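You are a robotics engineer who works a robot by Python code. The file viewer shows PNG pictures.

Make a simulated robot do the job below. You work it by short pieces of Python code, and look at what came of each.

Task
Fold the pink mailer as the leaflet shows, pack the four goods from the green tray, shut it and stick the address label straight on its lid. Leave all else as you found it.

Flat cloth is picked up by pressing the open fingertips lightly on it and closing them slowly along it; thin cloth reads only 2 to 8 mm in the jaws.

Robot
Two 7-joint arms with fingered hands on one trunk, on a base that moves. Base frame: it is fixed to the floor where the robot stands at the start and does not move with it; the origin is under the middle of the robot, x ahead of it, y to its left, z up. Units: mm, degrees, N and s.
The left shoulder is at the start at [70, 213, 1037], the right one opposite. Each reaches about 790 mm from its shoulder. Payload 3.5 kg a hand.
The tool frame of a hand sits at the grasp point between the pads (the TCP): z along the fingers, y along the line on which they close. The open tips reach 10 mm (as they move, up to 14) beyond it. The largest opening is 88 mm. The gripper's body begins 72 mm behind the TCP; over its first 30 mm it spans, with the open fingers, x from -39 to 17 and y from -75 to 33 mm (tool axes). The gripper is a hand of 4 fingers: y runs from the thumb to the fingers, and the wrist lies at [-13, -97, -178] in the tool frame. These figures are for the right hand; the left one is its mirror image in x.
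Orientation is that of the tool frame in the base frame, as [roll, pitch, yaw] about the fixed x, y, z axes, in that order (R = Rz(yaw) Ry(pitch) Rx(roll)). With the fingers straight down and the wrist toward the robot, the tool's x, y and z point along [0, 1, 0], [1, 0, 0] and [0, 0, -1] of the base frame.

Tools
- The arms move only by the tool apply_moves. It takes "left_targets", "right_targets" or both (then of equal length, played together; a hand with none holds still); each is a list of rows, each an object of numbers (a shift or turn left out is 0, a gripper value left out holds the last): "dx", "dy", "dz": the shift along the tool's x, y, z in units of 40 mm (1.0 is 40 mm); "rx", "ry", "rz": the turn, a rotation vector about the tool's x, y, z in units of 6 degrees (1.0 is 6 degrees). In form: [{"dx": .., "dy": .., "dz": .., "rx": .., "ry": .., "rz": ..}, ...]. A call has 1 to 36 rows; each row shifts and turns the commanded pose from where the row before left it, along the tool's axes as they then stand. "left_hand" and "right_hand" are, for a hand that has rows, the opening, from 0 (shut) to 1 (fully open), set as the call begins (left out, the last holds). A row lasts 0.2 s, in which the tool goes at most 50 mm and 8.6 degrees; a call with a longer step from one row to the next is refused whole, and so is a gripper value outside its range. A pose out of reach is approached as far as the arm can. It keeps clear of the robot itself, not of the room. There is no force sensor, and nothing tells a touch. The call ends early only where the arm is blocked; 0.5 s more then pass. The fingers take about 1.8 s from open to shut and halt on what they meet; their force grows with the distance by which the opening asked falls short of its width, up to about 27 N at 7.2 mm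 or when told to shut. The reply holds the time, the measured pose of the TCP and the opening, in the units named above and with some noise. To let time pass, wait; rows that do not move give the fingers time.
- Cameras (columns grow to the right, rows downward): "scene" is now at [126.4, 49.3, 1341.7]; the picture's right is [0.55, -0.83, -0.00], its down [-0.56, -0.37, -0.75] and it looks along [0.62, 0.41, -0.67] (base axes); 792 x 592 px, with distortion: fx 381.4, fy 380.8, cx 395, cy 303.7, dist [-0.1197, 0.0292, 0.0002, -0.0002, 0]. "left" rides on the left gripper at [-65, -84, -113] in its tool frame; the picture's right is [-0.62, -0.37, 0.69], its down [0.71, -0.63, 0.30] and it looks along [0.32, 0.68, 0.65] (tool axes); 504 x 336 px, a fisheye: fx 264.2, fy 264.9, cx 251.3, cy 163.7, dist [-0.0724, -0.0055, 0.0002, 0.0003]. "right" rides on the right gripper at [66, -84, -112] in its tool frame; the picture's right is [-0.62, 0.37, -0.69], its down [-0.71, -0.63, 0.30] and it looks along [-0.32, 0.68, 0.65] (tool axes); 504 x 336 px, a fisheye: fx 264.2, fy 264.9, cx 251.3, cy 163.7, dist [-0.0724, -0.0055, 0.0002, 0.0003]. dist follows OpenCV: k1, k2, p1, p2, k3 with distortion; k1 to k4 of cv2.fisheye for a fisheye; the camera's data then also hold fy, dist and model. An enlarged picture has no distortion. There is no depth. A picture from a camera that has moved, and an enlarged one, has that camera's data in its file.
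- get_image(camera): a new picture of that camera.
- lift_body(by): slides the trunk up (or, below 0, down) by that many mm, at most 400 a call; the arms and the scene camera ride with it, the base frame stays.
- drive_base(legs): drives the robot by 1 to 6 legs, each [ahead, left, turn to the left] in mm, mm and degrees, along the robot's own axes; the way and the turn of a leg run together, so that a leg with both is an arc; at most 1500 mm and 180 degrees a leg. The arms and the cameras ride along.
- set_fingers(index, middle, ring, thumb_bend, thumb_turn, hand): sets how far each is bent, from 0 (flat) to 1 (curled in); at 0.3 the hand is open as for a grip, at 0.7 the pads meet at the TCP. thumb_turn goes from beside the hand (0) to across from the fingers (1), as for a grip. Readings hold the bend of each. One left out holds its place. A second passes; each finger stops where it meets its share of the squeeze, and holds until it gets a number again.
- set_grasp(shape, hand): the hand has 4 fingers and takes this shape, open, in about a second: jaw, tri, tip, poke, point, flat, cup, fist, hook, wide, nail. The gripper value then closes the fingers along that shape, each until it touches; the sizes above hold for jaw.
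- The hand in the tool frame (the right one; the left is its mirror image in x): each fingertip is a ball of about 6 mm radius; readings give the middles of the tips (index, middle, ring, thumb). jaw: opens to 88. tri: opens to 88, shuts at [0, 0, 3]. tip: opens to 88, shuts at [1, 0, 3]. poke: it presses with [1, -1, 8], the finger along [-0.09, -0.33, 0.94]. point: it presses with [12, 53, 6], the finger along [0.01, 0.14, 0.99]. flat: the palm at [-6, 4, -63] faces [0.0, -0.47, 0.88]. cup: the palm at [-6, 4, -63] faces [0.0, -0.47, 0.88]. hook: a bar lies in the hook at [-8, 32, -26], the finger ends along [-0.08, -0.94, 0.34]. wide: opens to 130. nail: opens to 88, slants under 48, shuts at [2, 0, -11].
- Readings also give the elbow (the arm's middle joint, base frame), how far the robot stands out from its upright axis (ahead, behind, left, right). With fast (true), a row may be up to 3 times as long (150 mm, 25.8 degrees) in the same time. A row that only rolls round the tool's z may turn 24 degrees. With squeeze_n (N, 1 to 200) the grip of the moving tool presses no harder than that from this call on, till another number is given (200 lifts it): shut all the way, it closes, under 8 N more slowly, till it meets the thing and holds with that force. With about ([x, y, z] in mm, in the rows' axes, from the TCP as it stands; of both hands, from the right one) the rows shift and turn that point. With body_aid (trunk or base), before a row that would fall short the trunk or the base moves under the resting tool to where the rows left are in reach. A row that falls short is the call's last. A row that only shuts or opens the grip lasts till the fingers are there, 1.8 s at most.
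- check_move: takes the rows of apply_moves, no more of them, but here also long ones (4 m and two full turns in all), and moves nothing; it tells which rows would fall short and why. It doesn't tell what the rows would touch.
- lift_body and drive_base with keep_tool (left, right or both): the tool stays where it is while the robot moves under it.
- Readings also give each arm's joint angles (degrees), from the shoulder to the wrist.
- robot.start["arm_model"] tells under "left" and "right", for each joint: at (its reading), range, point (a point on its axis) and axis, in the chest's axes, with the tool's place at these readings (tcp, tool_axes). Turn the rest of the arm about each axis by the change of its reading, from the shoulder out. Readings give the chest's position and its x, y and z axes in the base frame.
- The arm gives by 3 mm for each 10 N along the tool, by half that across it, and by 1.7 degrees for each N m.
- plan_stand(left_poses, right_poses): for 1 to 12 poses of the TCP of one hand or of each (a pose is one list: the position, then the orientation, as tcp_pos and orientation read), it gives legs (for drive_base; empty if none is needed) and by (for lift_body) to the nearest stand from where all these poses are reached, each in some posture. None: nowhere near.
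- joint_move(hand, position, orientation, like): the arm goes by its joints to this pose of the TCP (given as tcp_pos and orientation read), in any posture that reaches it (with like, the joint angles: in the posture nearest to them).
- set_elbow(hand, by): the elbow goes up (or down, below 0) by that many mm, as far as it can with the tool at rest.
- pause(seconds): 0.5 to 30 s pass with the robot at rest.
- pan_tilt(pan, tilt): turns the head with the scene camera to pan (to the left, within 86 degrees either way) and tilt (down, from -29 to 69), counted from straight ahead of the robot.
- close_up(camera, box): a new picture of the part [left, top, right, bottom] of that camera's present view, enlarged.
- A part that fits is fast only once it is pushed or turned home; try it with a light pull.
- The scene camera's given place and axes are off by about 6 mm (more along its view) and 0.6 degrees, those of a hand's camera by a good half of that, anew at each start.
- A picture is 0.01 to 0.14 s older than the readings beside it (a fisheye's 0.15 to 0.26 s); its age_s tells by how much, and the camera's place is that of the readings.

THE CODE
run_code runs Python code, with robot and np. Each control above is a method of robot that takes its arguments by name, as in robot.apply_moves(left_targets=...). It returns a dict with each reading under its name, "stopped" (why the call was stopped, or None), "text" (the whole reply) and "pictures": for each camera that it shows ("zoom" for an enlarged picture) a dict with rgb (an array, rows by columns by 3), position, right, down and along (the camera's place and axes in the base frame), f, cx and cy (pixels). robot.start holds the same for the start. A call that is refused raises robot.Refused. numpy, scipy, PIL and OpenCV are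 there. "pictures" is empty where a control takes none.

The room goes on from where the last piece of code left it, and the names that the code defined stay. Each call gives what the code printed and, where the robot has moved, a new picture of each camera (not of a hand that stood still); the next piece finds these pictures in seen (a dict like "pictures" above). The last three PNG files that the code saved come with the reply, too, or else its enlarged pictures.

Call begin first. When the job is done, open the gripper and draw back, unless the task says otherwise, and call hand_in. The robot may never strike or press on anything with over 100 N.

Request:
begin()

```text
The code runs in /workdir/runs/start0.
time: 0.0
left_tcp_pos: [322.0, 459.6, 1149.6]
left_orientation: [179.9, 0.0, 90.0]
left_finger_gap: 87.4
left_shape: jaw
left_bend: [0.3, 0.3, 0.3, 0.3, 0.97]
left_fingertips: [[-4.4, 49.0, 1.6], [9.3, 49.9, 4.1], [23.0, 50.3, -0.3], [-0.9, -50.1, 1.5]]
left_joint angles: [169.7, 1.3, -84.1, 91.0, -81.9, -42.5, -3.2]
left_elbow: [125.0, 247.2, 1325.5]
right_tcp_pos: [508.3, -326.7, 1158.7]
right_orientation: [-179.8, 0.0, 90.1]
right_finger_gap: 87.9
right_shape: jaw
right_bend: [0.3, 0.3, 0.3, 0.3, 0.97]
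right_fingertips: [[4.4, 49.0, 1.8], [-9.3, 50.0, 3.5], [-23.5, 50.4, -0.2], [0.2, -50.7, 1.2]]
right_joint angles: [161.1, -6.0, -50.1, 77.4, -62.4, -40.5, 20.7]
right_elbow: [183.7, -202.5, 1311.7]
trunk travel left (down, up): [-600.0, 240.0]
robot x, y, heading: [-1.1, 2.3, 0.2]
stands out: [572.0, 265.0, 511.0, 407.0]
chest position: [2.3, 0.0, 1036.7]
chest axes: [[1.0, 0.0, -0.002], [0.0, 1.0, -0.0005], [0.002, 0.0005, 1.0]]
head pan, tilt: [33.5, 41.6]
at 0 s; pictures: scene, right, left
```

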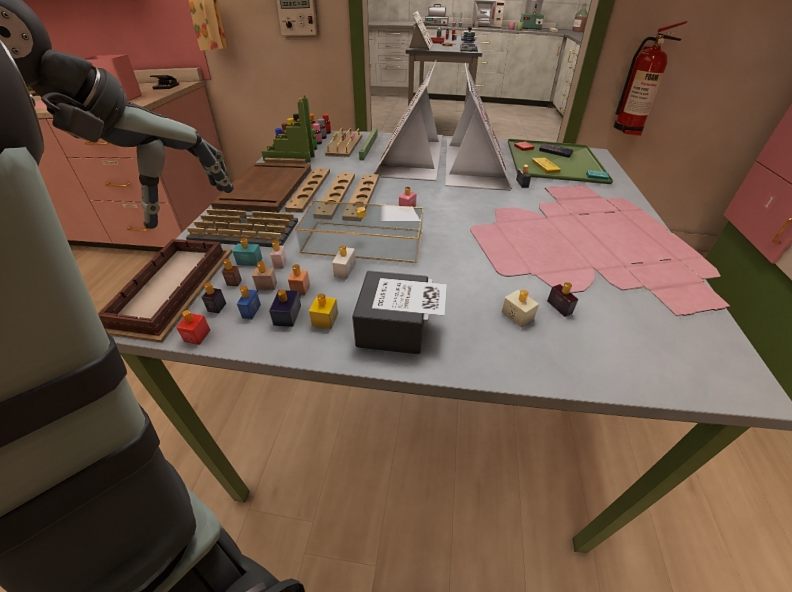

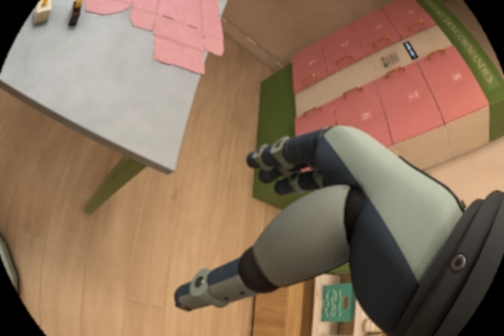

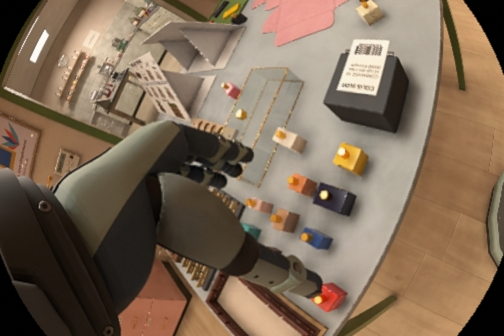

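```python
import time, cv2
from PIL import Image
print(robot.start.keys())
print(robot.start['arm_model'])
print({k:(v if k!='rgb' else v.shape) for k,v in robot.start['pictures']['scene'].items()})
r=robot.close_up(camera='scene',box=[460,120,760,340])
print(r['text'])
r=robot.close_up(camera='scene',box=[340,40,560,210])
r=robot.close_up(camera='scene',box=[330,240,490,360])
```

```text
dict_keys(['stopped', 'text', 'time', 'left_tcp_pos', 'left_orientation', 'left_finger_gap', 'left_shape', 'left_bend', 'left_fingertips', 'left_joint angles', 'left_elbow', 'right_tcp_pos', 'right_orientation', 'right_finger_gap', 'right_shape', 'right_bend', 'right_fingertips', 'right_joint angles', 'right_elbow', 'trunk travel left (down, up)', 'robot x, y, heading', 'stands out', 'chest position', 'chest axes', 'head pan, tilt', 'pictures', 'arm_model'])
{'left': {'at': [169.73, 1.34, -84.1, 91.05, -81.89, -42.5, -3.23], 'range': [[-66.0, 170.0], [-23.0, 147.0], [-147.0, 147.0], [2.0, 144.0], [-84.0, 84.0], [-115.0, 115.0], [-172.0, 172.0]], 'point': [[67.9, 144.9, 0.4], [67.9, 212.4, 0.4], [83.5, 214.4, 87.5], [122.7, 247.9, 289.6], [148.7, 469.4, 305.1], [219.8, 472.2, 292.1], [253.0, 472.2, 248.3]], 'axis': [[0.0, -1.0, -0.0005], [-0.9843, -0.0001, 0.1763], [-0.1762, -0.023, -0.9841], [-0.9795, 0.1027, 0.173], [0.178, 0.0412, 0.9832], [0.0453, -0.9984, 0.0336], [-0.6045, -0.0006, 0.7966]], 'slides': [False, False, False, False, False, False, False], 'tcp': [317.2, 459.7, 114.6], 'tool_axes': [[-0.0005, 1.0, 0.0004], [1.0, 0.0005, 0.0034], [0.0034, 0.0004, -1.0]]}, 'right': {'at': [161.11, -6.01, -50.14, 77.39, -62.39, -40.51, 20.73], 'range': [[-66.0, 170.0], [-23.0, 147.0], [-147.0, 147.0], [2.0, 144.0], [-84.0, 84.0], [-115.0, 115.0], [-172.0, 172.0]], 'point': [[67.9, -145.9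, 0.2], [67.9, -213.4, 0.2], [96.2, -204.1, 83.6], [180.7, -204.7, 274.3], [338.0, -356.9, 319.0], [406.2, -340.3, 301.8], [439.4, -340.2, 257.9]], 'axis': [[0.0, -1.0, -0.0005], [0.9468, 0.0001, -0.3218], [0.32, 0.1043, 0.9416], [0.7052, 0.6375, -0.3103], [-0.1742, -0.2685, -0.9474], [0.2823, -0.9353, 0.2131], [0.604, 0.0007, -0.797]], 'slides': [False, False, False, False, False, False, False], 'tcp': [503.6, -327.5, 124.2], 'tool_axes': [[-0.0002, 1.0, 0.0008], [1.0, 0.0002, 0.0028], [0.0028, 0.0008, -1.0]]}}
{'position': array([ 126.4,   49.3, 1341.7]), 'right': array([ 5.513e-01, -8.343e-01, -7.000e-04]), 'down': array([-0.5555, -0.3664, -0.7464]), 'along': array([ 0.6225,  0.4119, -0.6655]), 'f': 381.4, 'cx': 395.0, 'cy': 303.7, 'fy': 380.8, 'dist': array([-0.1197,  0.0292,  0.0002, -0.0002,  0.    ]), 'model': 'radial', 'age_s': 0.04, 'rgb': (592, 792, 3)}
2.29 times; it has an f, cx and cy of its own
at 0 s; pictures: 002_zoom.png, 003_zoom.png, 004_zoom.png
```

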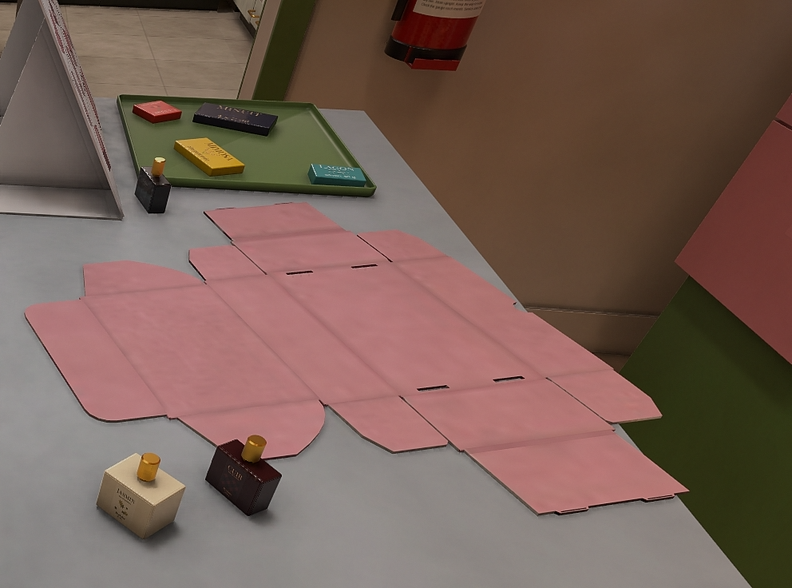

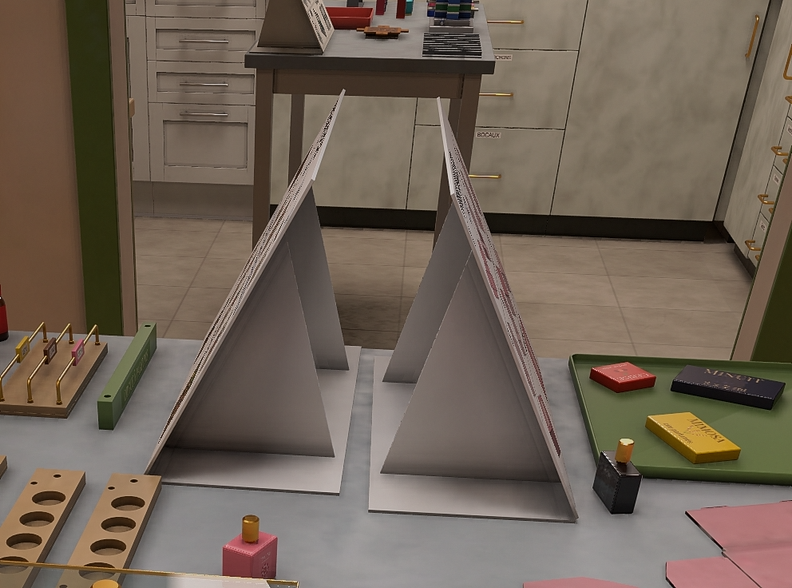

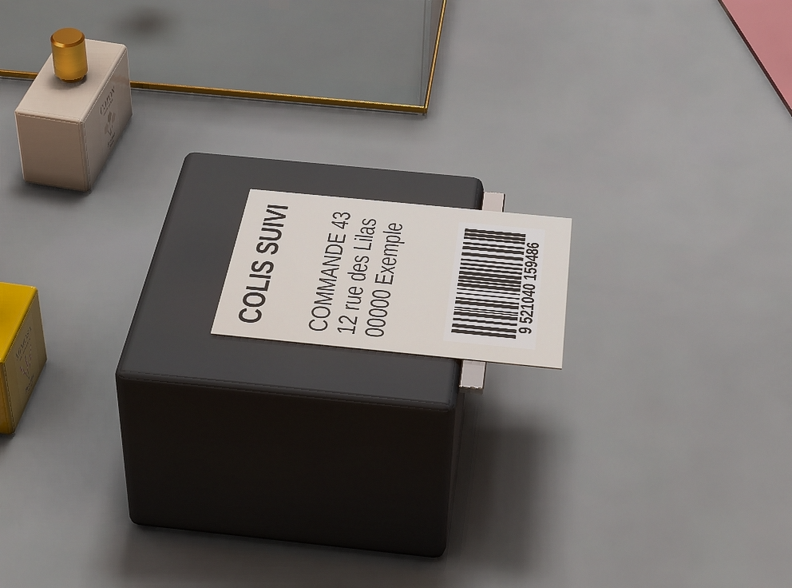

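```python
from scipy.spatial.transform import Rotation as Rot
import os, json
def save(name,img):
    Image.fromarray(np.asarray(img).astype(np.uint8)).save(name)
def rays(P,uv):
    uv=np.asarray(uv,float).reshape(-1,2)
    K=np.array([[P['f'],0,P['cx']],[0,P.get('fy',P['f']),P['cy']],[0,0,1.]])
    d=P.get('dist',None)
    if d is None or len(d)==0:
        n=np.c_[(uv[:,0]-K[0,2])/K[0,0],(uv[:,1]-K[1,2])/K[1,1]]
    elif 'fish' in str(P.get('model','')):
        n=cv2.fisheye.undistortPoints(uv.reshape(-1,1,2),K,np.array(d,float)[:4]).reshape(-1,2)
    else:
        n=cv2.undistortPointsIter(uv.reshape(-1,1,2),K,np.array(d,float),None,None,(cv2.TERM_CRITERIA_COUNT|cv2.TERM_CRITERIA_EPS,50,1e-9)).reshape(-1,2)
    D=n[:,:1]*np.array(P['right'])+n[:,1:]*np.array(P['down'])+np.array(P['along'])
    return D/np.linalg.norm(D,axis=1,keepdims=True)
def onz(P,uv,z):
    D=rays(P,uv); o=np.array(P['position'])
    return o+D*((z-o[2])/D[:,2:3])
def proj(P,X):
    X=np.asarray(X,float).reshape(-1,3)-np.array(P['position'])
    C=np.c_[X@np.array(P['right']),X@np.array(P['down']),X@np.array(P['along'])]
    d=P.get('dist',None); fx=P['f']; fy=P.get('fy',fx)
    if d is not None and len(d) and 'fish' in str(P.get('model','')):
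        r=np.hypot(C[:,0],C[:,1])+1e-9; th=np.arctan2(r,C[:,2])
        td=th*(1+d[0]*th**2+d[1]*th**4+d[2]*th**6+d[3]*th**8)
        x=C[:,0]/r*td; y=C[:,1]/r*td
        bad=th>1.5
    else:
        z=np.maximum(C[:,2],1e-3); x=C[:,0]/z; y=C[:,1]/z; bad=C[:,2]<=0
        if d is not None and len(d):
            r2=x*x+y*y; k=1+d[0]*r2+d[1]*r2**2+d[4]*r2**3
            x,y=x*k+2*d[2]*x*y+d[3]*(r2+2*x*x), y*k+d[2]*(r2+2*y*y)+2*d[3]*x*y
    uv=np.c_[x*fx+P['cx'],y*fy+P['cy']]; uv[bad]=-1e4
    return uv
def tri(obs):
    A=np.zeros((3,3)); b=np.zeros(3); L=[]
    for P,uv in obs:
        d=rays(P,uv)[0]; o=np.array(P['position']); M=np.eye(3)-np.outer(d,d); A+=M; b+=M@o; L.append((M,o))
    X=np.linalg.solve(A,b)
    return X,[round(float(np.linalg.norm(M@(X-o))),1) for M,o in L]
np.set_printoptions(precision=1,suppress=True,linewidth=160)
S0=robot.start['pictures']
ims=[]
for p,t in [(-10,45),(-55,45),(-86,55)]:
    r=robot.pan_tilt(pan=p,tilt=t); ims.append(r['pictures']['scene'])
    save(f'look{p}.png',ims[-1]['rgb'])
print(r['text'])
print(S0['left']['model'])
print(tri([(S0['scene'],(679,314)),(S0['right'],(155,60))]))
print(tri([(S0['scene'],(728,308)),(S0['right'],(203,73))]))
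print(tri([(S0['scene'],(446,284)),(S0['left'],(353,40))]))
```

```text
Traceback (most recent call last):
  File "code2", line 47, in <module>
    r=robot.pan_tilt(pan=p,tilt=t); ims.append(r['pictures']['scene'])
                                               ~~~~~~~~~~~~~^^^^^^^^^
KeyError: 'scene'
at 2 s; pictures: scene
```

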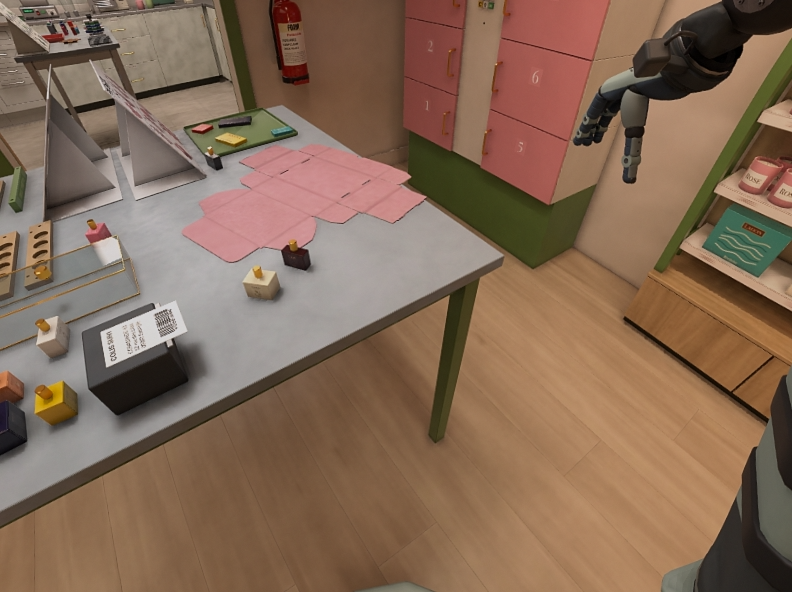

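```python
def img(c='scene'):
    r=robot.get_image(camera=c); return list(r['pictures'].values())[0]
def zoom(box,c='scene'):
    r=robot.close_up(camera=c,box=[float(b) for b in box]); return r['pictures']['zoom']
ims=[img()]
for p,t in [(-55,45),(-86,55),(-30,20)]:
    r=robot.pan_tilt(pan=p,tilt=t); ims.append(img())
    save(f'look{p}.png',ims[-1]['rgb'])
print(r['text'])
print(S0['left']['model'])
print(tri([(S0['scene'],(679,314)),(S0['right'],(155,60))]))
print(tri([(S0['scene'],(728,308)),(S0['right'],(203,73))]))
print(tri([(S0['scene'],(446,284)),(S0['left'],(353,40))]))
print(tri([(ims[0],(503,258)),(S0['right'],(172,172))]))
```

```text
time: 6.0
left_tcp_pos: [322.3, 459.5, 1150.0]
left_orientation: [-180.0, 0.0, 90.0]
left_finger_gap: 87.4
left_shape: jaw
left_bend: [0.3, 0.3, 0.3, 0.3, 0.97]
left_fingertips: [[-4.4, 49.0, 1.6], [9.3, 49.9, 4.1], [23.0, 50.3, -0.3], [-0.9, -50.1, 1.5]]
left_joint angles: [169.8, 1.4, -84.0, 90.9, -81.9, -42.6, -3.0]
left_elbow: [125.0, 247.2, 1325.5]
right_tcp_pos: [508.2, -327.2, 1158.8]
right_orientation: [-179.8, 0.0, 90.1]
right_finger_gap: 87.9
right_shape: jaw
right_bend: [0.3, 0.3, 0.3, 0.3, 0.97]
right_fingertips: [[4.4, 49.0, 1.8], [-9.3, 50.0, 3.5], [-23.5, 50.4, -0.2], [0.2, -50.7, 1.2]]
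right_joint angles: [161.1, -5.9, -50.1, 77.3, -62.4, -40.6, 20.8]
right_elbow: [183.7, -202.5, 1311.7]
trunk travel left (down, up): [-600.0, 240.0]
robot x, y, heading: [-1.1, 2.3, 0.2]
stands out: [572.0, 265.0, 511.0, 407.0]
chest position: [2.3, -0.1, 1036.7]
chest axes: [[1.0, 0.0, -0.002], [0.0, 1.0, -0.0004], [0.002, 0.0004, 1.0]]
head pan, tilt: [-30.1, 20.1]
fisheye
(array([ 836.2, -132.5,  868.5]), [5.9, 5.9])
(array([ 932. , -226.2,  863.3]), [2.0, 2.0])
(array([585.7, 252.1, 941.8]), [2.2, 2.2])
(array([ 674.8, -327.5,  874.5]), [4.8, 4.8])
at 6 s; pictures: scene, look-55.png, look-86.png, look-30.png
```

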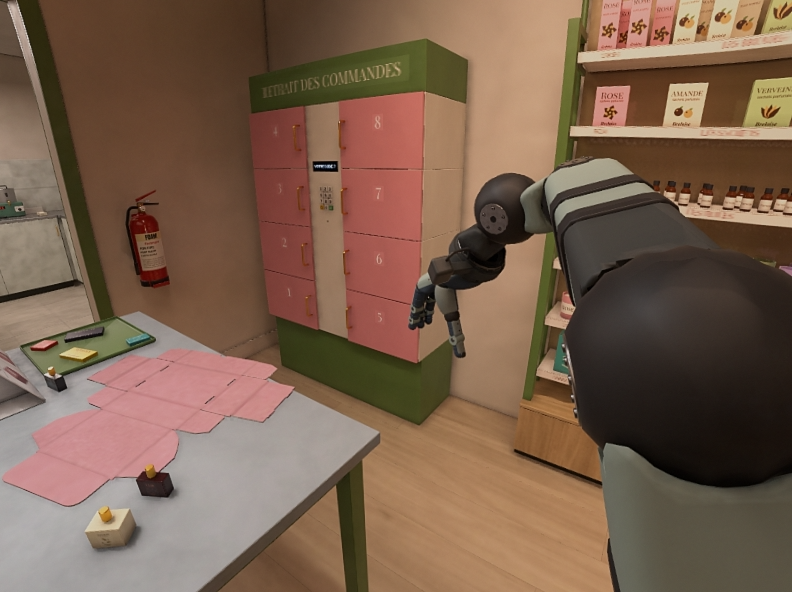

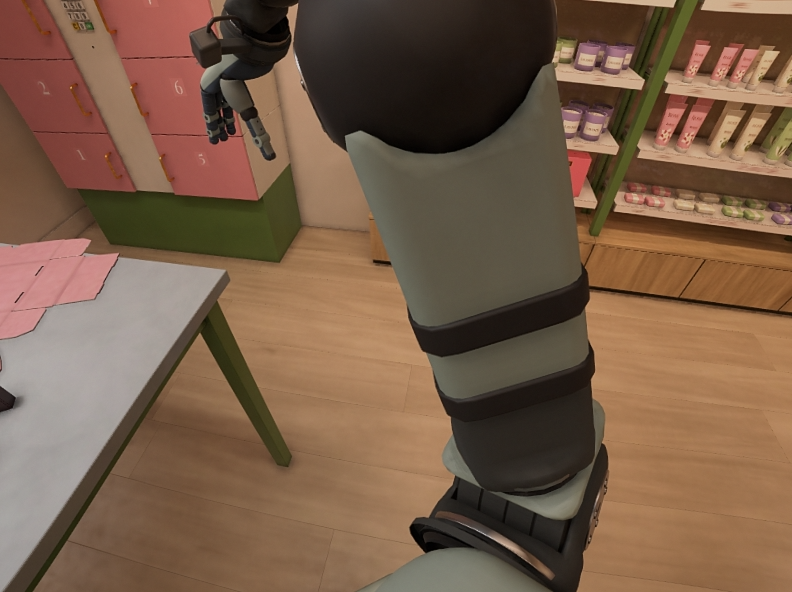

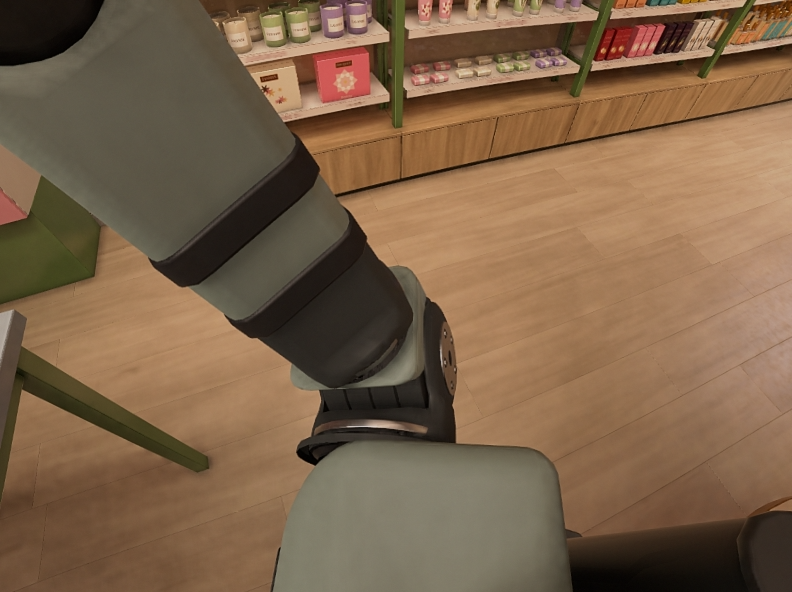

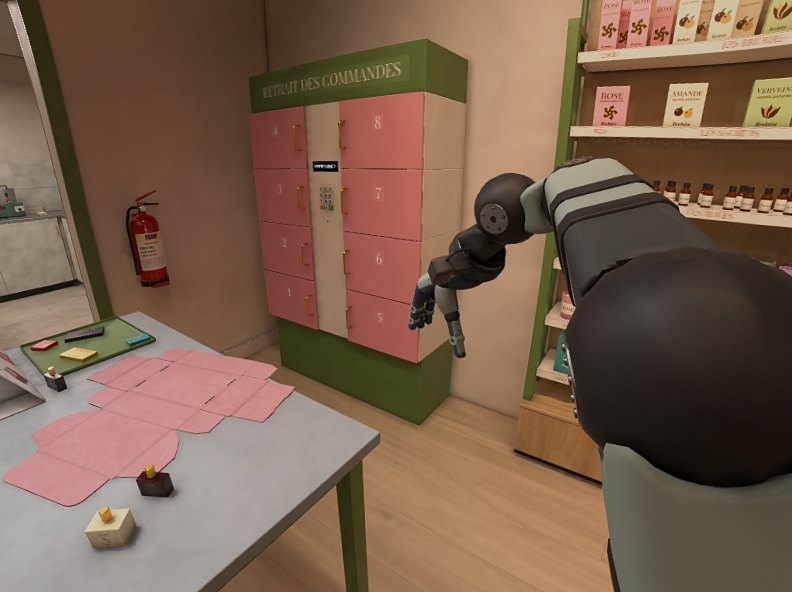

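```python
zt=870
print('table corner',onz(ims[0],[(503,258),(0,508),(282,106)],zt))
print('table',onz(S0['scene'],[(791,419),(120,345),(607,148),(270,131)],zt))
print('leg',onz(ims[0],[(436,442)],0))
print('locker',onz(ims[3],[(420,424),(281,368),(450,394)],0))
print('shelves',onz(ims[3],[(514,452),(600,485)],0), onz(ims[2],[(335,195),(570,140),(790,100)],0))
print('wall',onz(ims[3],[(278,343),(240,360)],0))
print('mailer',onz(S0['scene'],[(679,314),(728,308),(470,228),(545,188),(588,186),(500,274)],zt))
print('tray',onz(S0['scene'],[(508,139),(590,147),(612,181),(520,177)],zt))
def topview(P,z,cx,cy,ang,w,h,s=1.0):
    # picture up = direction ang (deg), s px per mm
    a=np.radians(ang); up=np.array([np.cos(a),np.sin(a)]); rt=np.array([np.sin(a),-np.cos(a)])
    W,H=int(w*s),int(h*s); u,v=np.meshgrid((np.arange(W)-W/2)/s,(H/2-np.arange(H))/s)
    X=np.stack([cx+u*rt[0]+v*up[0],cy+u*rt[1]+v*up[1],np.full_like(u,z)],-1)
    uv=proj(P,X.reshape(-1,3)).reshape(H,W,2).astype(np.float32)
    return cv2.remap(np.ascontiguousarray(P['rgb']),uv[...,0],uv[...,1],cv2.INTER_CUBIC)
save('top.png',topview(S0['scene'],zt,900,300,0,1500,1400,0.7))
```

```text
table corner [[ 684.6 -328.   870. ]
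 [ 330.4  440.7  870. ]
 [1749.8  153.6  870. ]]
table [[ 679.  -304.6  870. ]
 [ 211.2  683.8  870. ]
 [1762.3  158.5  870. ]
 [1174.  1355.4  870. ]]
leg [[ 714.2 -269.     0. ]]
locker [[ 1597.5 -1062.5     0. ]
 [ 2625.4  -540.3     0. ]
 [ 1753.7 -1396.7     0. ]]
shelves [[ 1152.  -1350.5     0. ]
 [  766.2 -1527.9     0. ]] [[  493.1 -1692.8     0. ]
 [ -925.7 -2386.4     0. ]
 [-3066.5 -3347.3     0. ]]
wall [[3051.  -625.3    0. ]
 [2897.6 -293.7    0. ]]
mailer [[ 843.6 -131.   870. ]
 [ 924.2 -222.4  870. ]
 [ 897.7  341.7  870. ]
 [1240.   255.1  870. ]
 [1339.4  148.5  870. ]
 [ 763.4  211.6  870. ]]
tray [[1604.6  504.4  870. ]
 [1726.2  216.5  870. ]
 [1431.7   90.7  870. ]
 [1272.7  343.7  870. ]]
at 6 s; pictures: top.png
```

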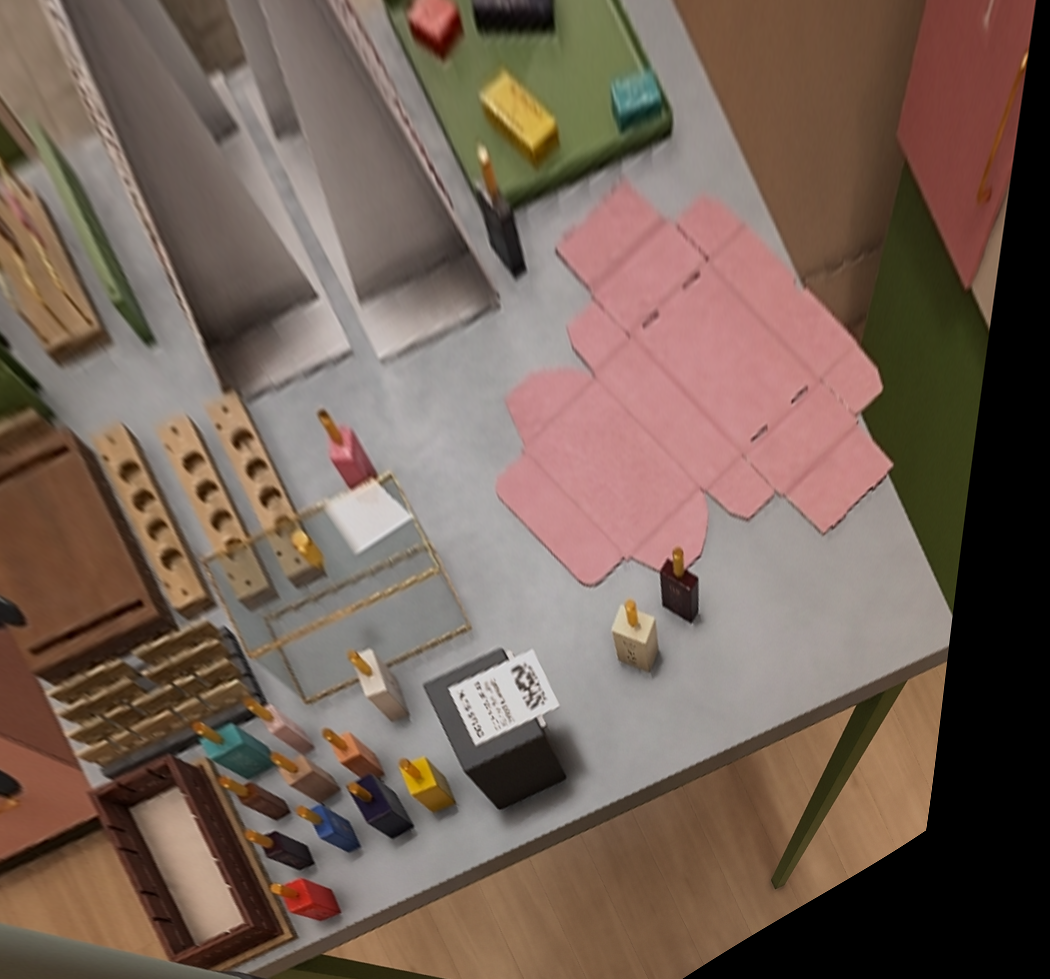

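```python
r=robot.pan_tilt(pan=0,tilt=40)
r=robot.lift_body(by=200); print(r['stopped'])
r=robot.drive_base(legs=[[390,-865,0],[0,0,114.3],[-80,0,0]]); print(r['text'])
robot.pan_tilt(pan=-60,tilt=40)
```

```text
None
time: 21.3
left_tcp_pos: [-127.8, -831.1, 1350.6]
left_orientation: [179.9, 0.1, -155.5]
left_finger_gap: 87.4
left_shape: jaw
left_bend: [0.3, 0.3, 0.3, 0.3, 0.97]
left_fingertips: [[-4.4, 49.0, 1.6], [9.3, 49.9, 4.1], [23.0, 50.3, -0.3], [-0.9, -50.1, 1.5]]
left_joint angles: [169.8, 1.4, -83.8, 90.7, -81.8, -42.7, -2.9]
left_elbow: [148.2, -921.6, 1523.9]
right_tcp_pos: [511.7, -336.1, 1358.9]
right_orientation: [180.0, 0.0, -155.7]
right_finger_gap: 87.9
right_shape: jaw
right_bend: [0.3, 0.3, 0.3, 0.3, 0.97]
right_fingertips: [[4.4, 49.0, 1.8], [-9.3, 50.0, 3.5], [-23.5, 50.4, -0.2], [0.2, -50.7, 1.2]]
right_joint angles: [161.0, -5.8, -49.8, 77.0, -62.2, -40.8, 20.9]
right_elbow: [536.7, -679.3, 1509.8]
trunk travel left (down, up): [-799.0, 41.0]
robot x, y, heading: [425.7, -932.1, 114.3]
stands out: [570.0, 265.0, 511.0, 406.0]
chest position: [423.3, -932.3, 1237.2]
chest axes: [[-0.4131, 0.9107, 0.0006], [-0.9107, -0.4131, -0.0006], [-0.0003, -0.0008, 1.0]]
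head pan, tilt: [-0.1, 40.1]
at 23 s; pictures: scene, right, left
```

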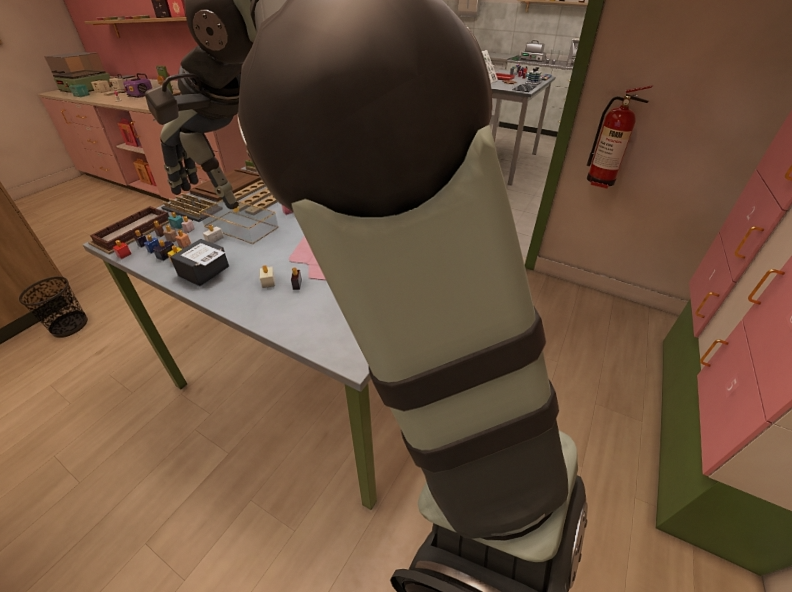

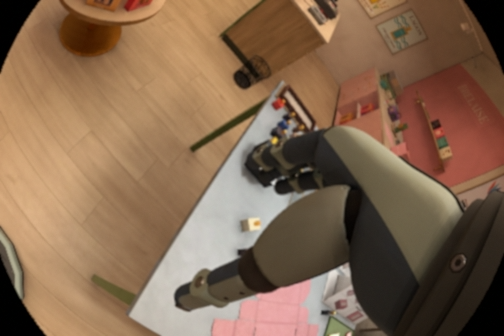

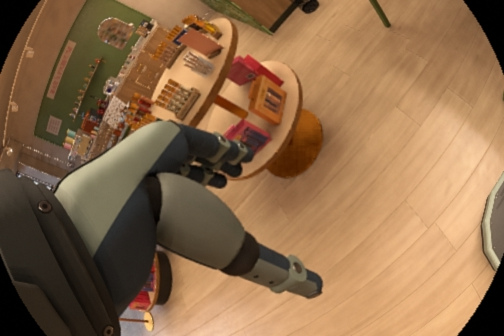

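```python
robot.pan_tilt(pan=0,tilt=40)
r=robot.drive_base(legs=[[0,-1000,0]]); print(r['text'])
```

```text
time: 30.1
left_tcp_pos: [796.0, -409.7, 1350.5]
left_orientation: [-179.8, -0.2, -156.2]
left_finger_gap: 87.4
left_shape: jaw
left_bend: [0.3, 0.3, 0.3, 0.3, 0.97]
left_fingertips: [[-4.4, 49.0, 1.6], [9.3, 49.9, 4.1], [23.0, 50.3, -0.3], [-0.9, -50.1, 1.5]]
left_joint angles: [169.9, 1.4, -83.9, 90.8, -81.9, -42.8, -3.0]
left_elbow: [1067.4, -508.2, 1519.8]
right_tcp_pos: [1439.4, 77.9, 1359.8]
right_orientation: [-179.8, 0.0, -156.1]
right_finger_gap: 87.9
right_shape: jaw
right_bend: [0.3, 0.3, 0.3, 0.3, 0.97]
right_fingertips: [[4.4, 49.0, 1.8], [-9.3, 50.0, 3.5], [-23.5, 50.4, -0.2], [0.2, -50.7, 1.2]]
right_joint angles: [161.2, -5.9, -49.9, 77.2, -62.3, -40.8, 20.8]
right_elbow: [1456.6, -271.1, 1508.2]
trunk travel left (down, up): [-799.0, 41.0]
robot x, y, heading: [1345.2, -518.9, 113.6]
stands out: [572.0, 265.0, 507.0, 410.0]
chest position: [1345.5, -518.0, 1235.3]
chest axes: [[-0.4046, 0.9145, -0.002], [-0.9145, -0.4046, 0.002], [0.001, 0.0027, 1.0]]
head pan, tilt: [-0.1, 40.1]
at 30 s; pictures: scene, right, left
```

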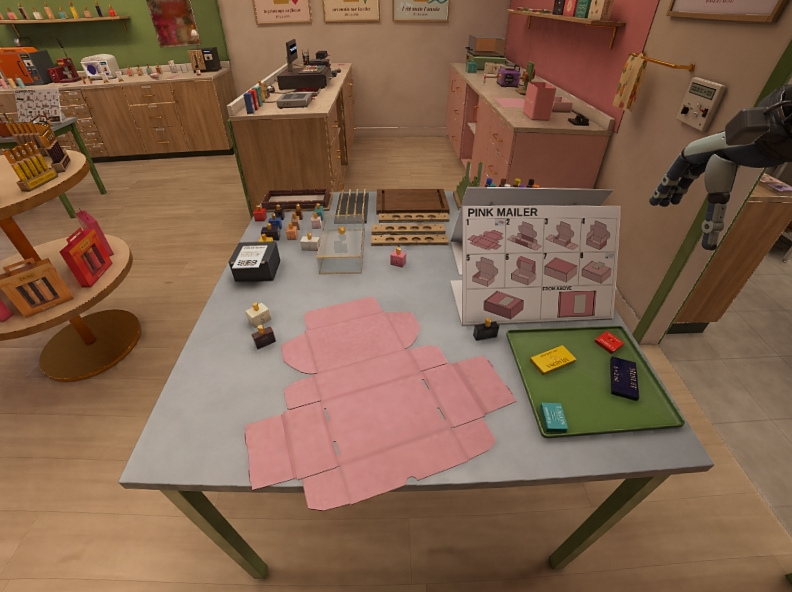

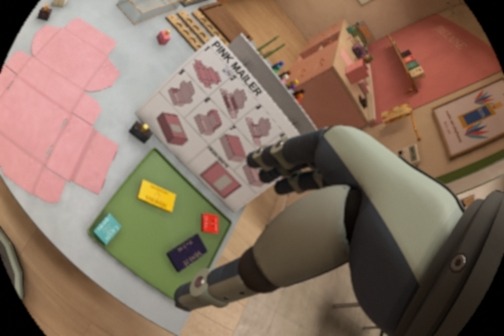

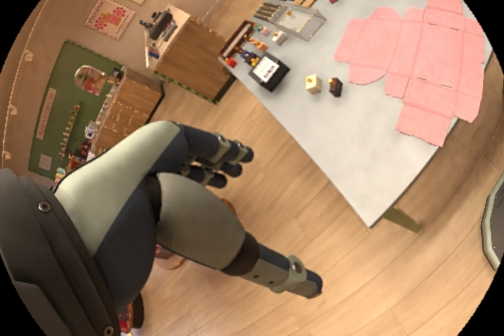

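```python
A0=img()
z=zoom([455,198,630,328]); 
z=zoom([462,212,548,290]);
z=zoom([535,212,622,290]);
```

```text
at 30 s; pictures: 024_zoom.png, 025_zoom.png, 026_zoom.png
```

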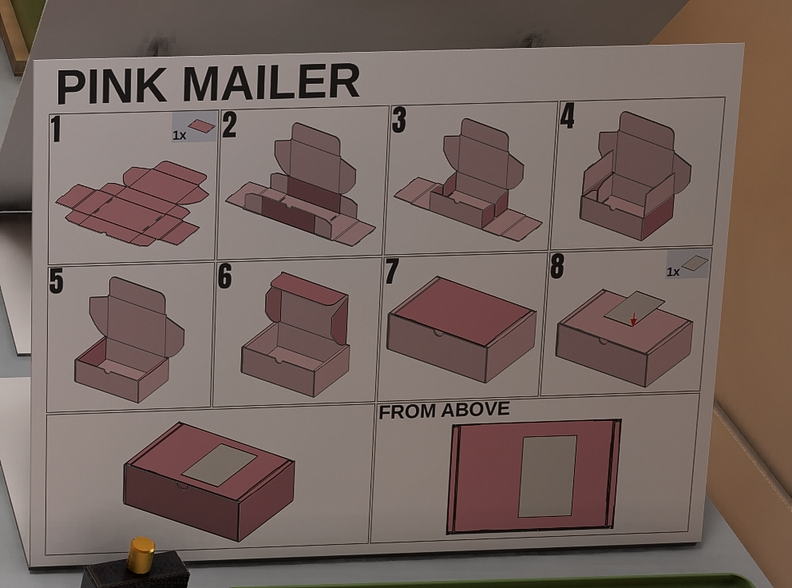

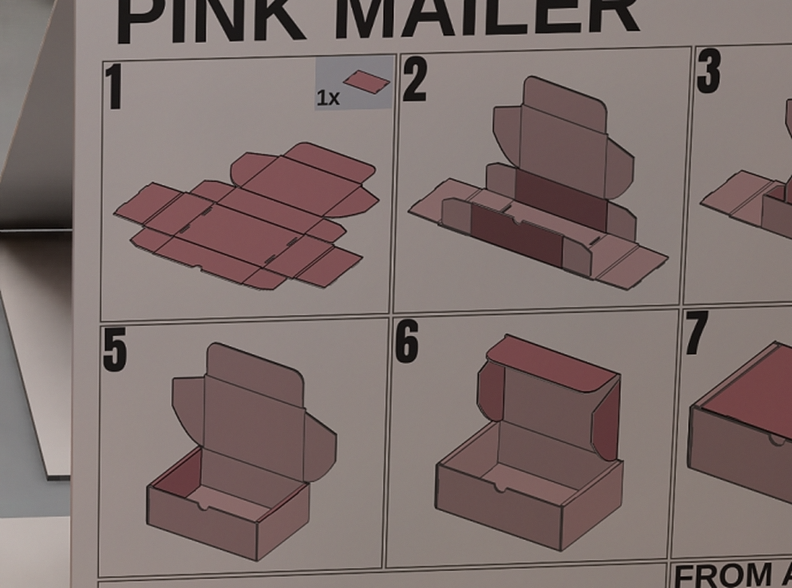

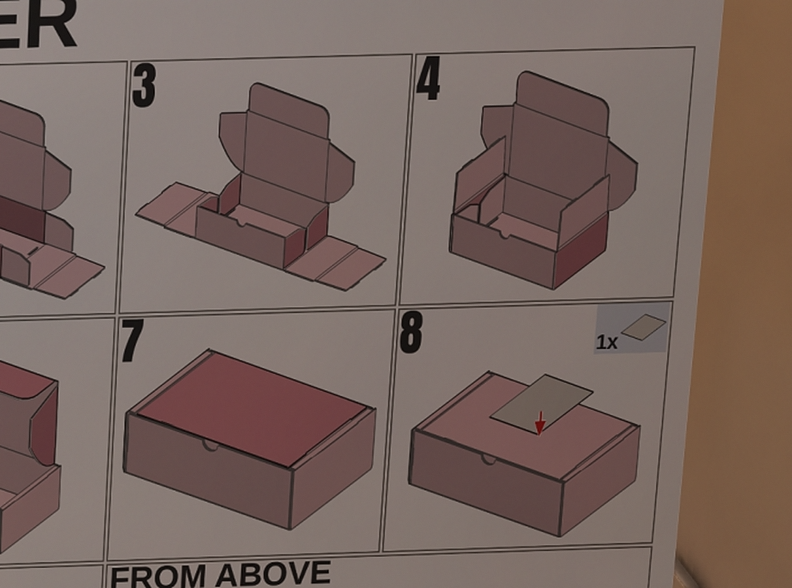

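```python
z=zoom([465,280,620,325]); 
ZA=zoom([230,285,530,520]);
ZB=zoom([495,315,700,445]);
print({k:v for k,v in ZA.items() if k!='rgb'})
```

```text
{'position': array([1290. , -388.3, 1543.3]), 'right': array([ 0.9,  0.4, -0. ]), 'down': array([ 0.3, -0.6, -0.8]), 'along': array([-0.3,  0.7, -0.6]), 'f': 899.1, 'cx': 434.4, 'cy': 45.0, 'age_s': 0.028}
at 30 s; pictures: 027_zoom.png, 028_zoom.png, 029_zoom.png
```

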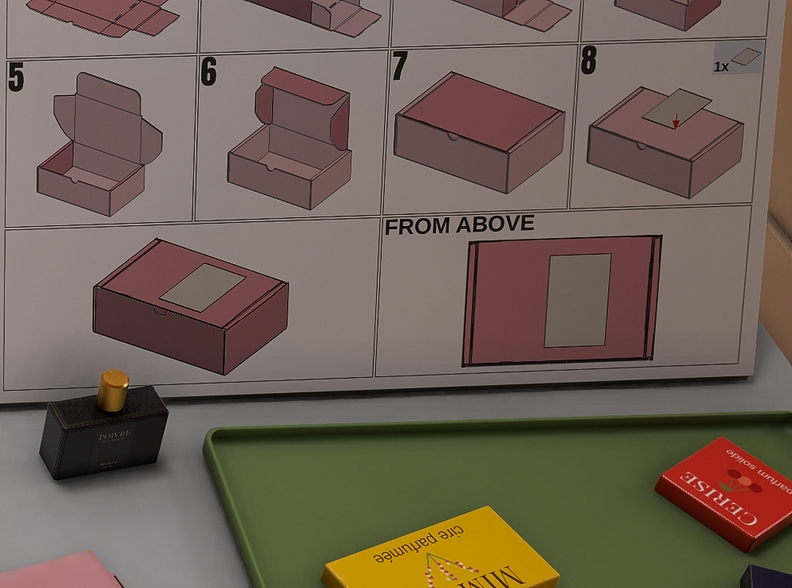

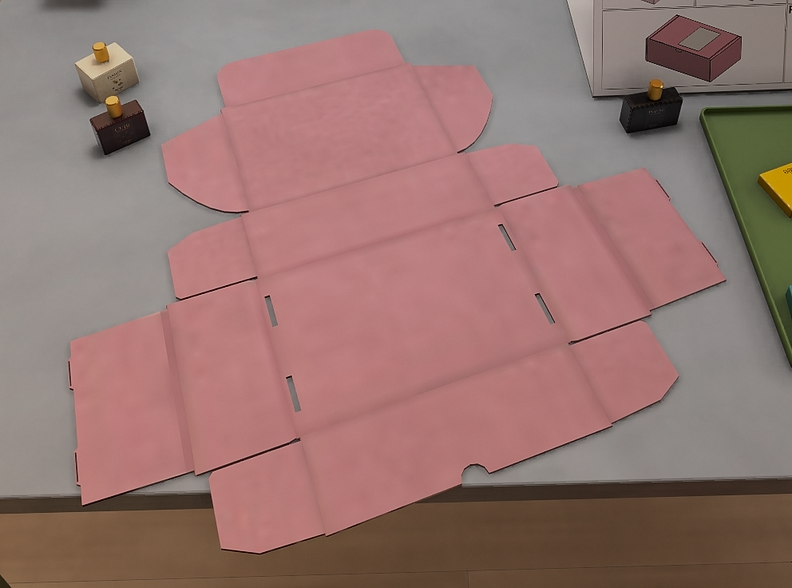

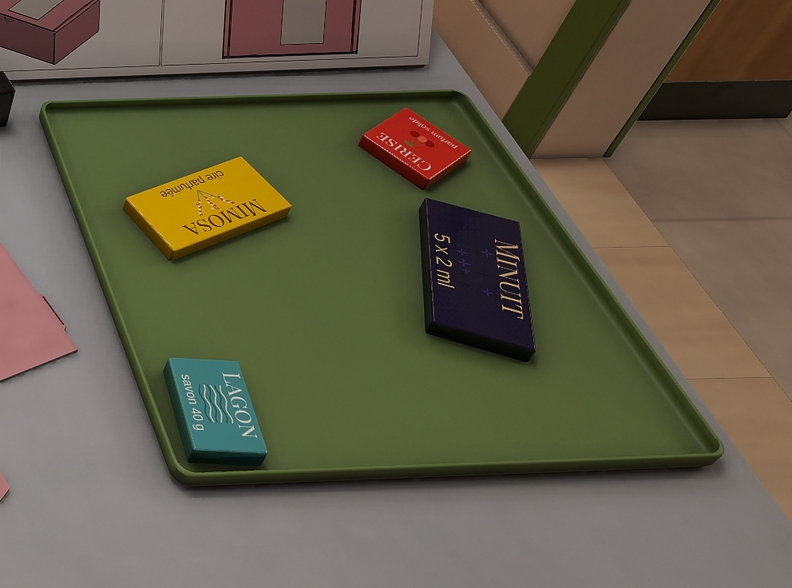

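```python
# table height from two stands
pairs=[((679,314),(253,489)),((728,308),None)]
print(tri([(S0['scene'],(679,314)),(A0,(247,424))]))
print(tri([(S0['scene'],(728,308)),(A0,(253,489))]))
print(tri([(ims[0],(503,258)),(A0,(120,481))]))
print(tri([(ims[0],(426,197)),(A0,(253,489))]))
print(onz(ZA,[(299,438),(570,343),(498,206),(257,277)],868))
B=onz(ZA,[(299,438),(570,343),(498,206),(257,277)],868)
c=B.mean(0); d=(B[1]-B[0]+B[2]-B[3]); ang=np.degrees(np.arctan2(d[1],d[0])); print(c,ang)
T=topview(ZA,868,c[0]+70*np.cos(np.radians(ang+90)),c[1]+70*np.sin(np.radians(ang+90)),ang+90,640,560,2)
save('top.png',T)
save('top2.png',topview(A0,868,1050,250,114.3,1400,1100,0.9))
```

```text
(array([ 844.3, -129.5,  870.2]), [1.7, 1.7])
(array([ 938.1, -228.2,  861.6]), [0.9, 0.9])
(array([ 695.9, -333.7,  860.5]), [0.6, 0.6])
(array([ 942.4, -231.3,  870.5]), [0.1, 0.1])
[[1059.7 -126.2  868. ]
 [1226.    35.3  868. ]
 [1119.1  148.4  868. ]
 [ 950.8  -13.8  868. ]]
[1088.9   10.9  868. ] 44.05223357411376
at 30 s; pictures: top.png, top2.png
```

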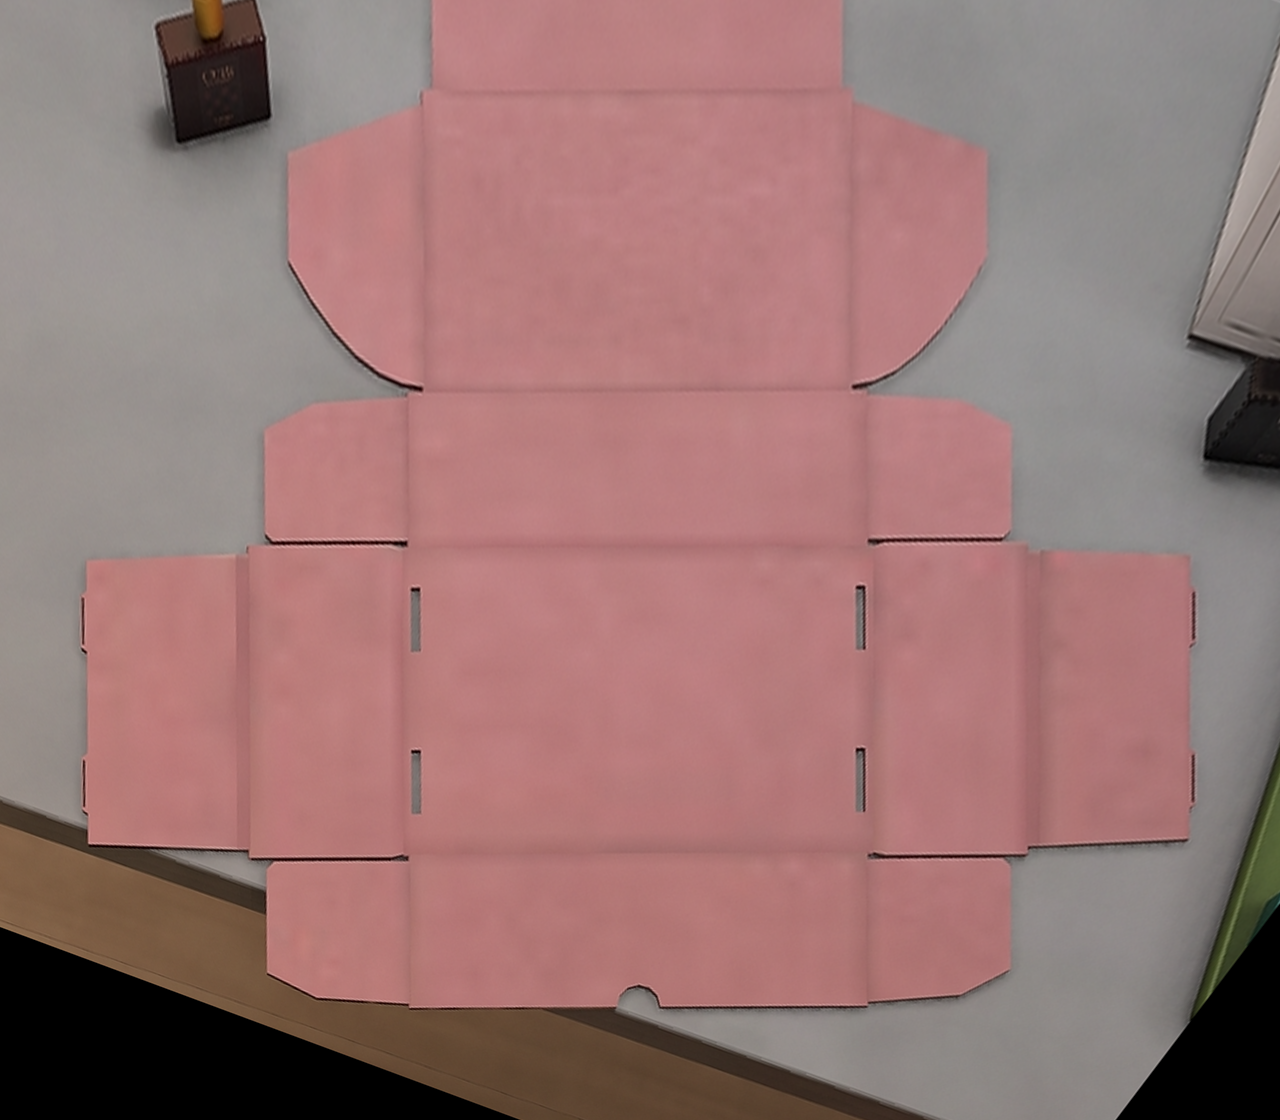

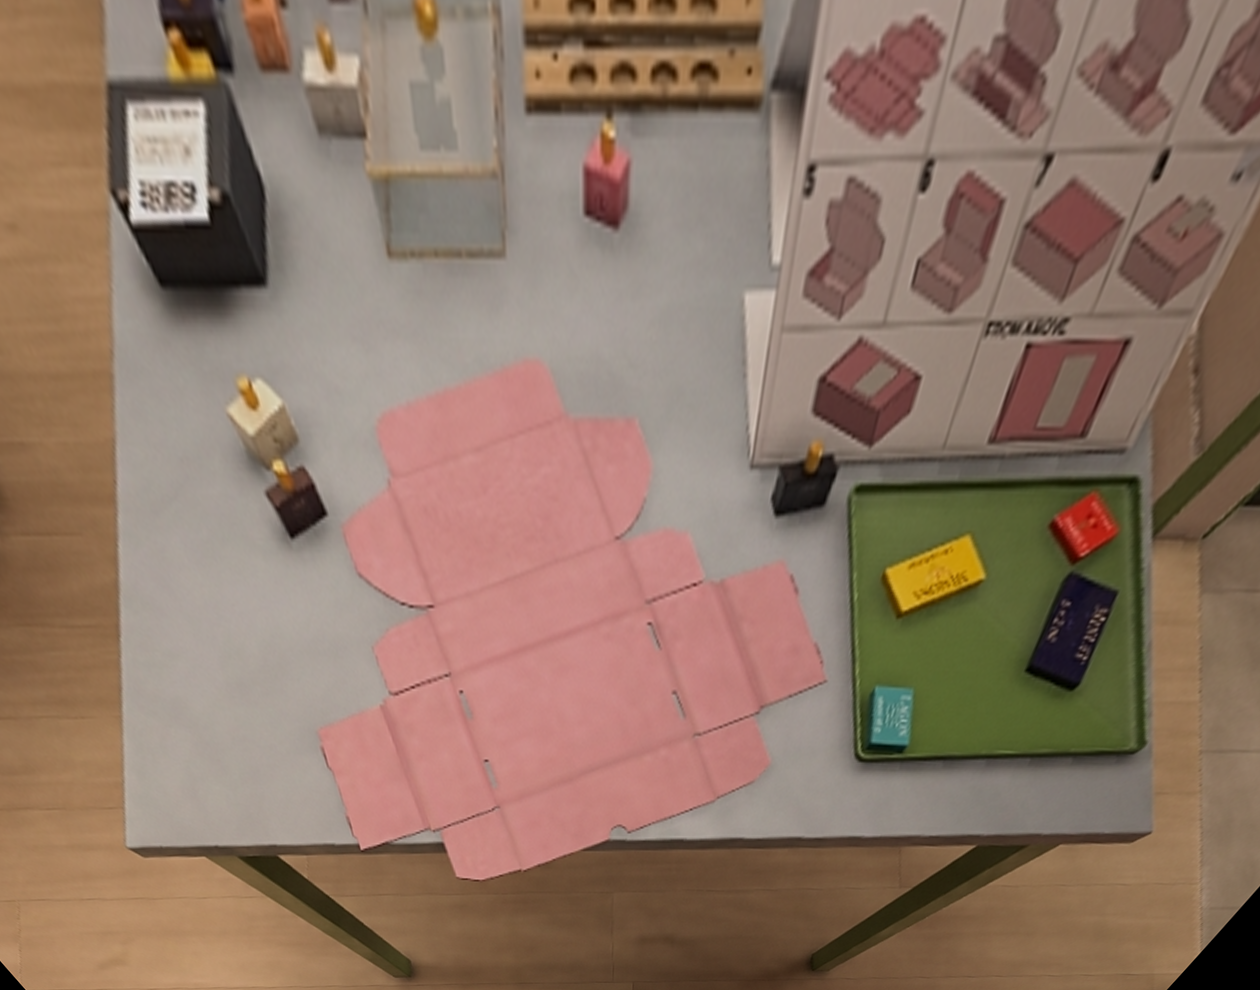

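```python
from scipy.optimize import least_squares
AM=robot.start['arm_model']
def rod(a,t):
    K=np.array([[0,-a[2],a[1]],[a[2],0,-a[0]],[-a[1],a[0],0]]); return np.eye(3)+np.sin(t)*K+(1-np.cos(t))*K@K
_AM={h:dict(at=np.array(m['at']),P=np.array(m['point']),A=np.array(m['axis'])/np.linalg.norm(m['axis'],axis=1,keepdims=True),tcp=np.array(m['tcp']),R=Rot.from_matrix(np.array(m['tool_axes']).T).as_matrix(),rng=np.array(m['range'])) for h,m in AM.items()}
def fk(h,q,full=False):
    m=_AM[h]; R=np.eye(3); t=np.zeros(3); pts=[]; ax=[]
    for i in range(7):
        pts.append(R@m['P'][i]+t); ax.append(R@m['A'][i])
        Ri=rod(m['A'][i],np.radians(q[i]-m['at'][i])); t=t+R@(m['P'][i]-Ri@m['P'][i]); R=R@Ri
    p=R@m['tcp']+t; Rt=R@m['R']
    return (p,Rt,np.array(pts),np.array(ax)) if full else (p,Rt)
def ik(h,p,R,q0,it=80,marg=3):
    m=_AM[h]; q=np.array(q0,float); lo=m['rng'][:,0]+marg; hi=m['rng'][:,1]-marg
    for k in range(it):
        pp,RR,pts,ax=fk(h,q,True)
        e=np.r_[p-pp,200*Rot.from_matrix(R@RR.T).as_rotvec()]
        if np.linalg.norm(e)<0.3: break
        J=np.r_[np.cross(ax,pp-pts).T,200*ax.T]
        free=np.ones(7,bool)
        for _ in range(3):
            Jf=J*free; dq=np.degrees(Jf.T@np.linalg.solve(Jf@Jf.T+400*np.eye(6),e))
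            hit=((q<=lo)&(dq<0))|((q>=hi)&(dq>0))
            if not hit.any(): break
            free&=~hit
        dq*=min(1,20/(np.abs(dq).max()+1e-9)); q=np.clip(q+dq,lo,hi)
    return q,np.linalg.norm(e)
ST=robot.pause(seconds=0.5)
for h in ['left','right']:
    p,R=fk(h,ST[h+'_joint angles']); C=np.array(ST['chest axes']).T
    print(C@p+ST['chest position'],ST[h+'_tcp_pos'])
    print(fk(h,[0,0,0,0,0,0,0],True))
Rdown=np.array([[0,1,0],[1,0,0],[0,0,-1.]]).T
rng=np.random.default_rng(0)
def iks(h,p,R,n=25):
    m=_AM[h]; out=[]
    for k in range(n):
        q0=rng.uniform(m['rng'][:,0],m['rng'][:,1])*0.7+0.15*(m['rng'][:,0]+m['rng'][:,1])
        q,e=ik(h,p,R,q0)
        if e<1: out.append((np.min(np.minimum(q-m['rng'][:,0],m['rng'][:,1]-q)),q))
    out.sort(key=lambda a:-a[0]); return out
for o in iks('right',np.array([480,-150,-340.]),Rdown)[:12]:
    print(round(o[0]),o[1],fk('right',o[1],True)[2][3])
```

```text
[ 794.  -414.8 1349.5] [792.0, -413.0, 1350.5]
(array([  39.9,  200.2, -788.9]), array([[-0. ,  0.8, -0.6],
       [ 1. ,  0. ,  0. ],
       [ 0. , -0.6, -0.8]]), array([[  67.9,  144.9,    0.4],
       [  67.9,  212.4,    0.5],
       [  68.1,  212.4,  -88. ],
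       [  39.6,  212.5, -294.7],
       [  69. ,  212.6, -516.3],
       [  69.2,  212.7, -588.6],
       [  69.3,  212.7, -643.6]]), array([[ 0., -1., -0.],
       [ 1., -0.,  0.],
       [-0., -0.,  1.],
       [-0.,  1.,  0.],
       [ 1.,  0.,  0.],
       [-0., -1., -0.],
       [-0., -0.,  1.]]))
[1438.4   74.2 1359. ] [1437.5, 77.2, 1358.8]
(array([  39.9, -200.2, -789.2]), array([[ 0. ,  0.8, -0.6],
       [ 1. ,  0. ,  0. ],
       [ 0. , -0.6, -0.8]]), array([[  67.9, -145.9,    0.2],
       [  67.9, -213.4,    0.1],
       [  68.1, -213.3,  -88.4],
       [  39.5, -213.1, -295. ],
       [  68.9, -213. , -516.5],
       [  69.1, -213. , -588.8],
       [  69.2, -212.9, -643.8]]), array([[ 0., -1., -0.],
       [-1., -0., -0.],
       [ 0.,  0., -1.],
       [-0.,  1.,  0.],
       [-1., -0., -0.],
       [ 0., -1., -0.],
       [ 0.,  0., -1.]]))
30 [ 92.   37.6  64.5 114.2  54.4  43.4 -21.3] [ 318.  -372.8   -2.9]
29 [ 91.4  38.   65.4 114.1  54.8  43.6 -21.7] [ 317.1 -374.1   -5.5]
29 [100.7  32.5  51.9 114.8  47.4  40.4 -16. ] [ 327.8 -352.8   31.6]
29 [107.5  26.3  41.2 115.4  40.4  38.  -10.7] [ 334.9 -326.7   62.1]
29 [108.5  25.2  39.5 115.4  39.1  37.5  -9.9] [ 335.7 -322.1   66.6]
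28 [113.3  18.1  30.7 115.9  32.2  35.6  -4.8] [ 339.5 -290.9   90.5]
28 [117.9   7.8  20.3 116.3  22.8  33.6   2.1] [ 340.1 -243.5  114. ]
22 [ 80.7  41.2  80.1 113.4  61.8  47.1 -26.9] [ 305.1 -386.1  -43.1]
20 [120.7  -3.4  10.6 116.6  12.9  32.3   9.2] [ 335.3 -190.7  126.4]
19 [120.8  -4.   10.1 116.6  12.5  32.2   9.6] [ 334.9 -187.6  126.7]
17 [ 71.4  42.2  92.6 112.8  67.2  50.1 -31.2] [ 294.2 -390.2  -74. ]
13 [ 64.8  42.1 101.6 112.3  70.9  52.4 -34.2] [ 286.1 -390.   -95.6]
at 31 s; pictures: scene, right, left
```

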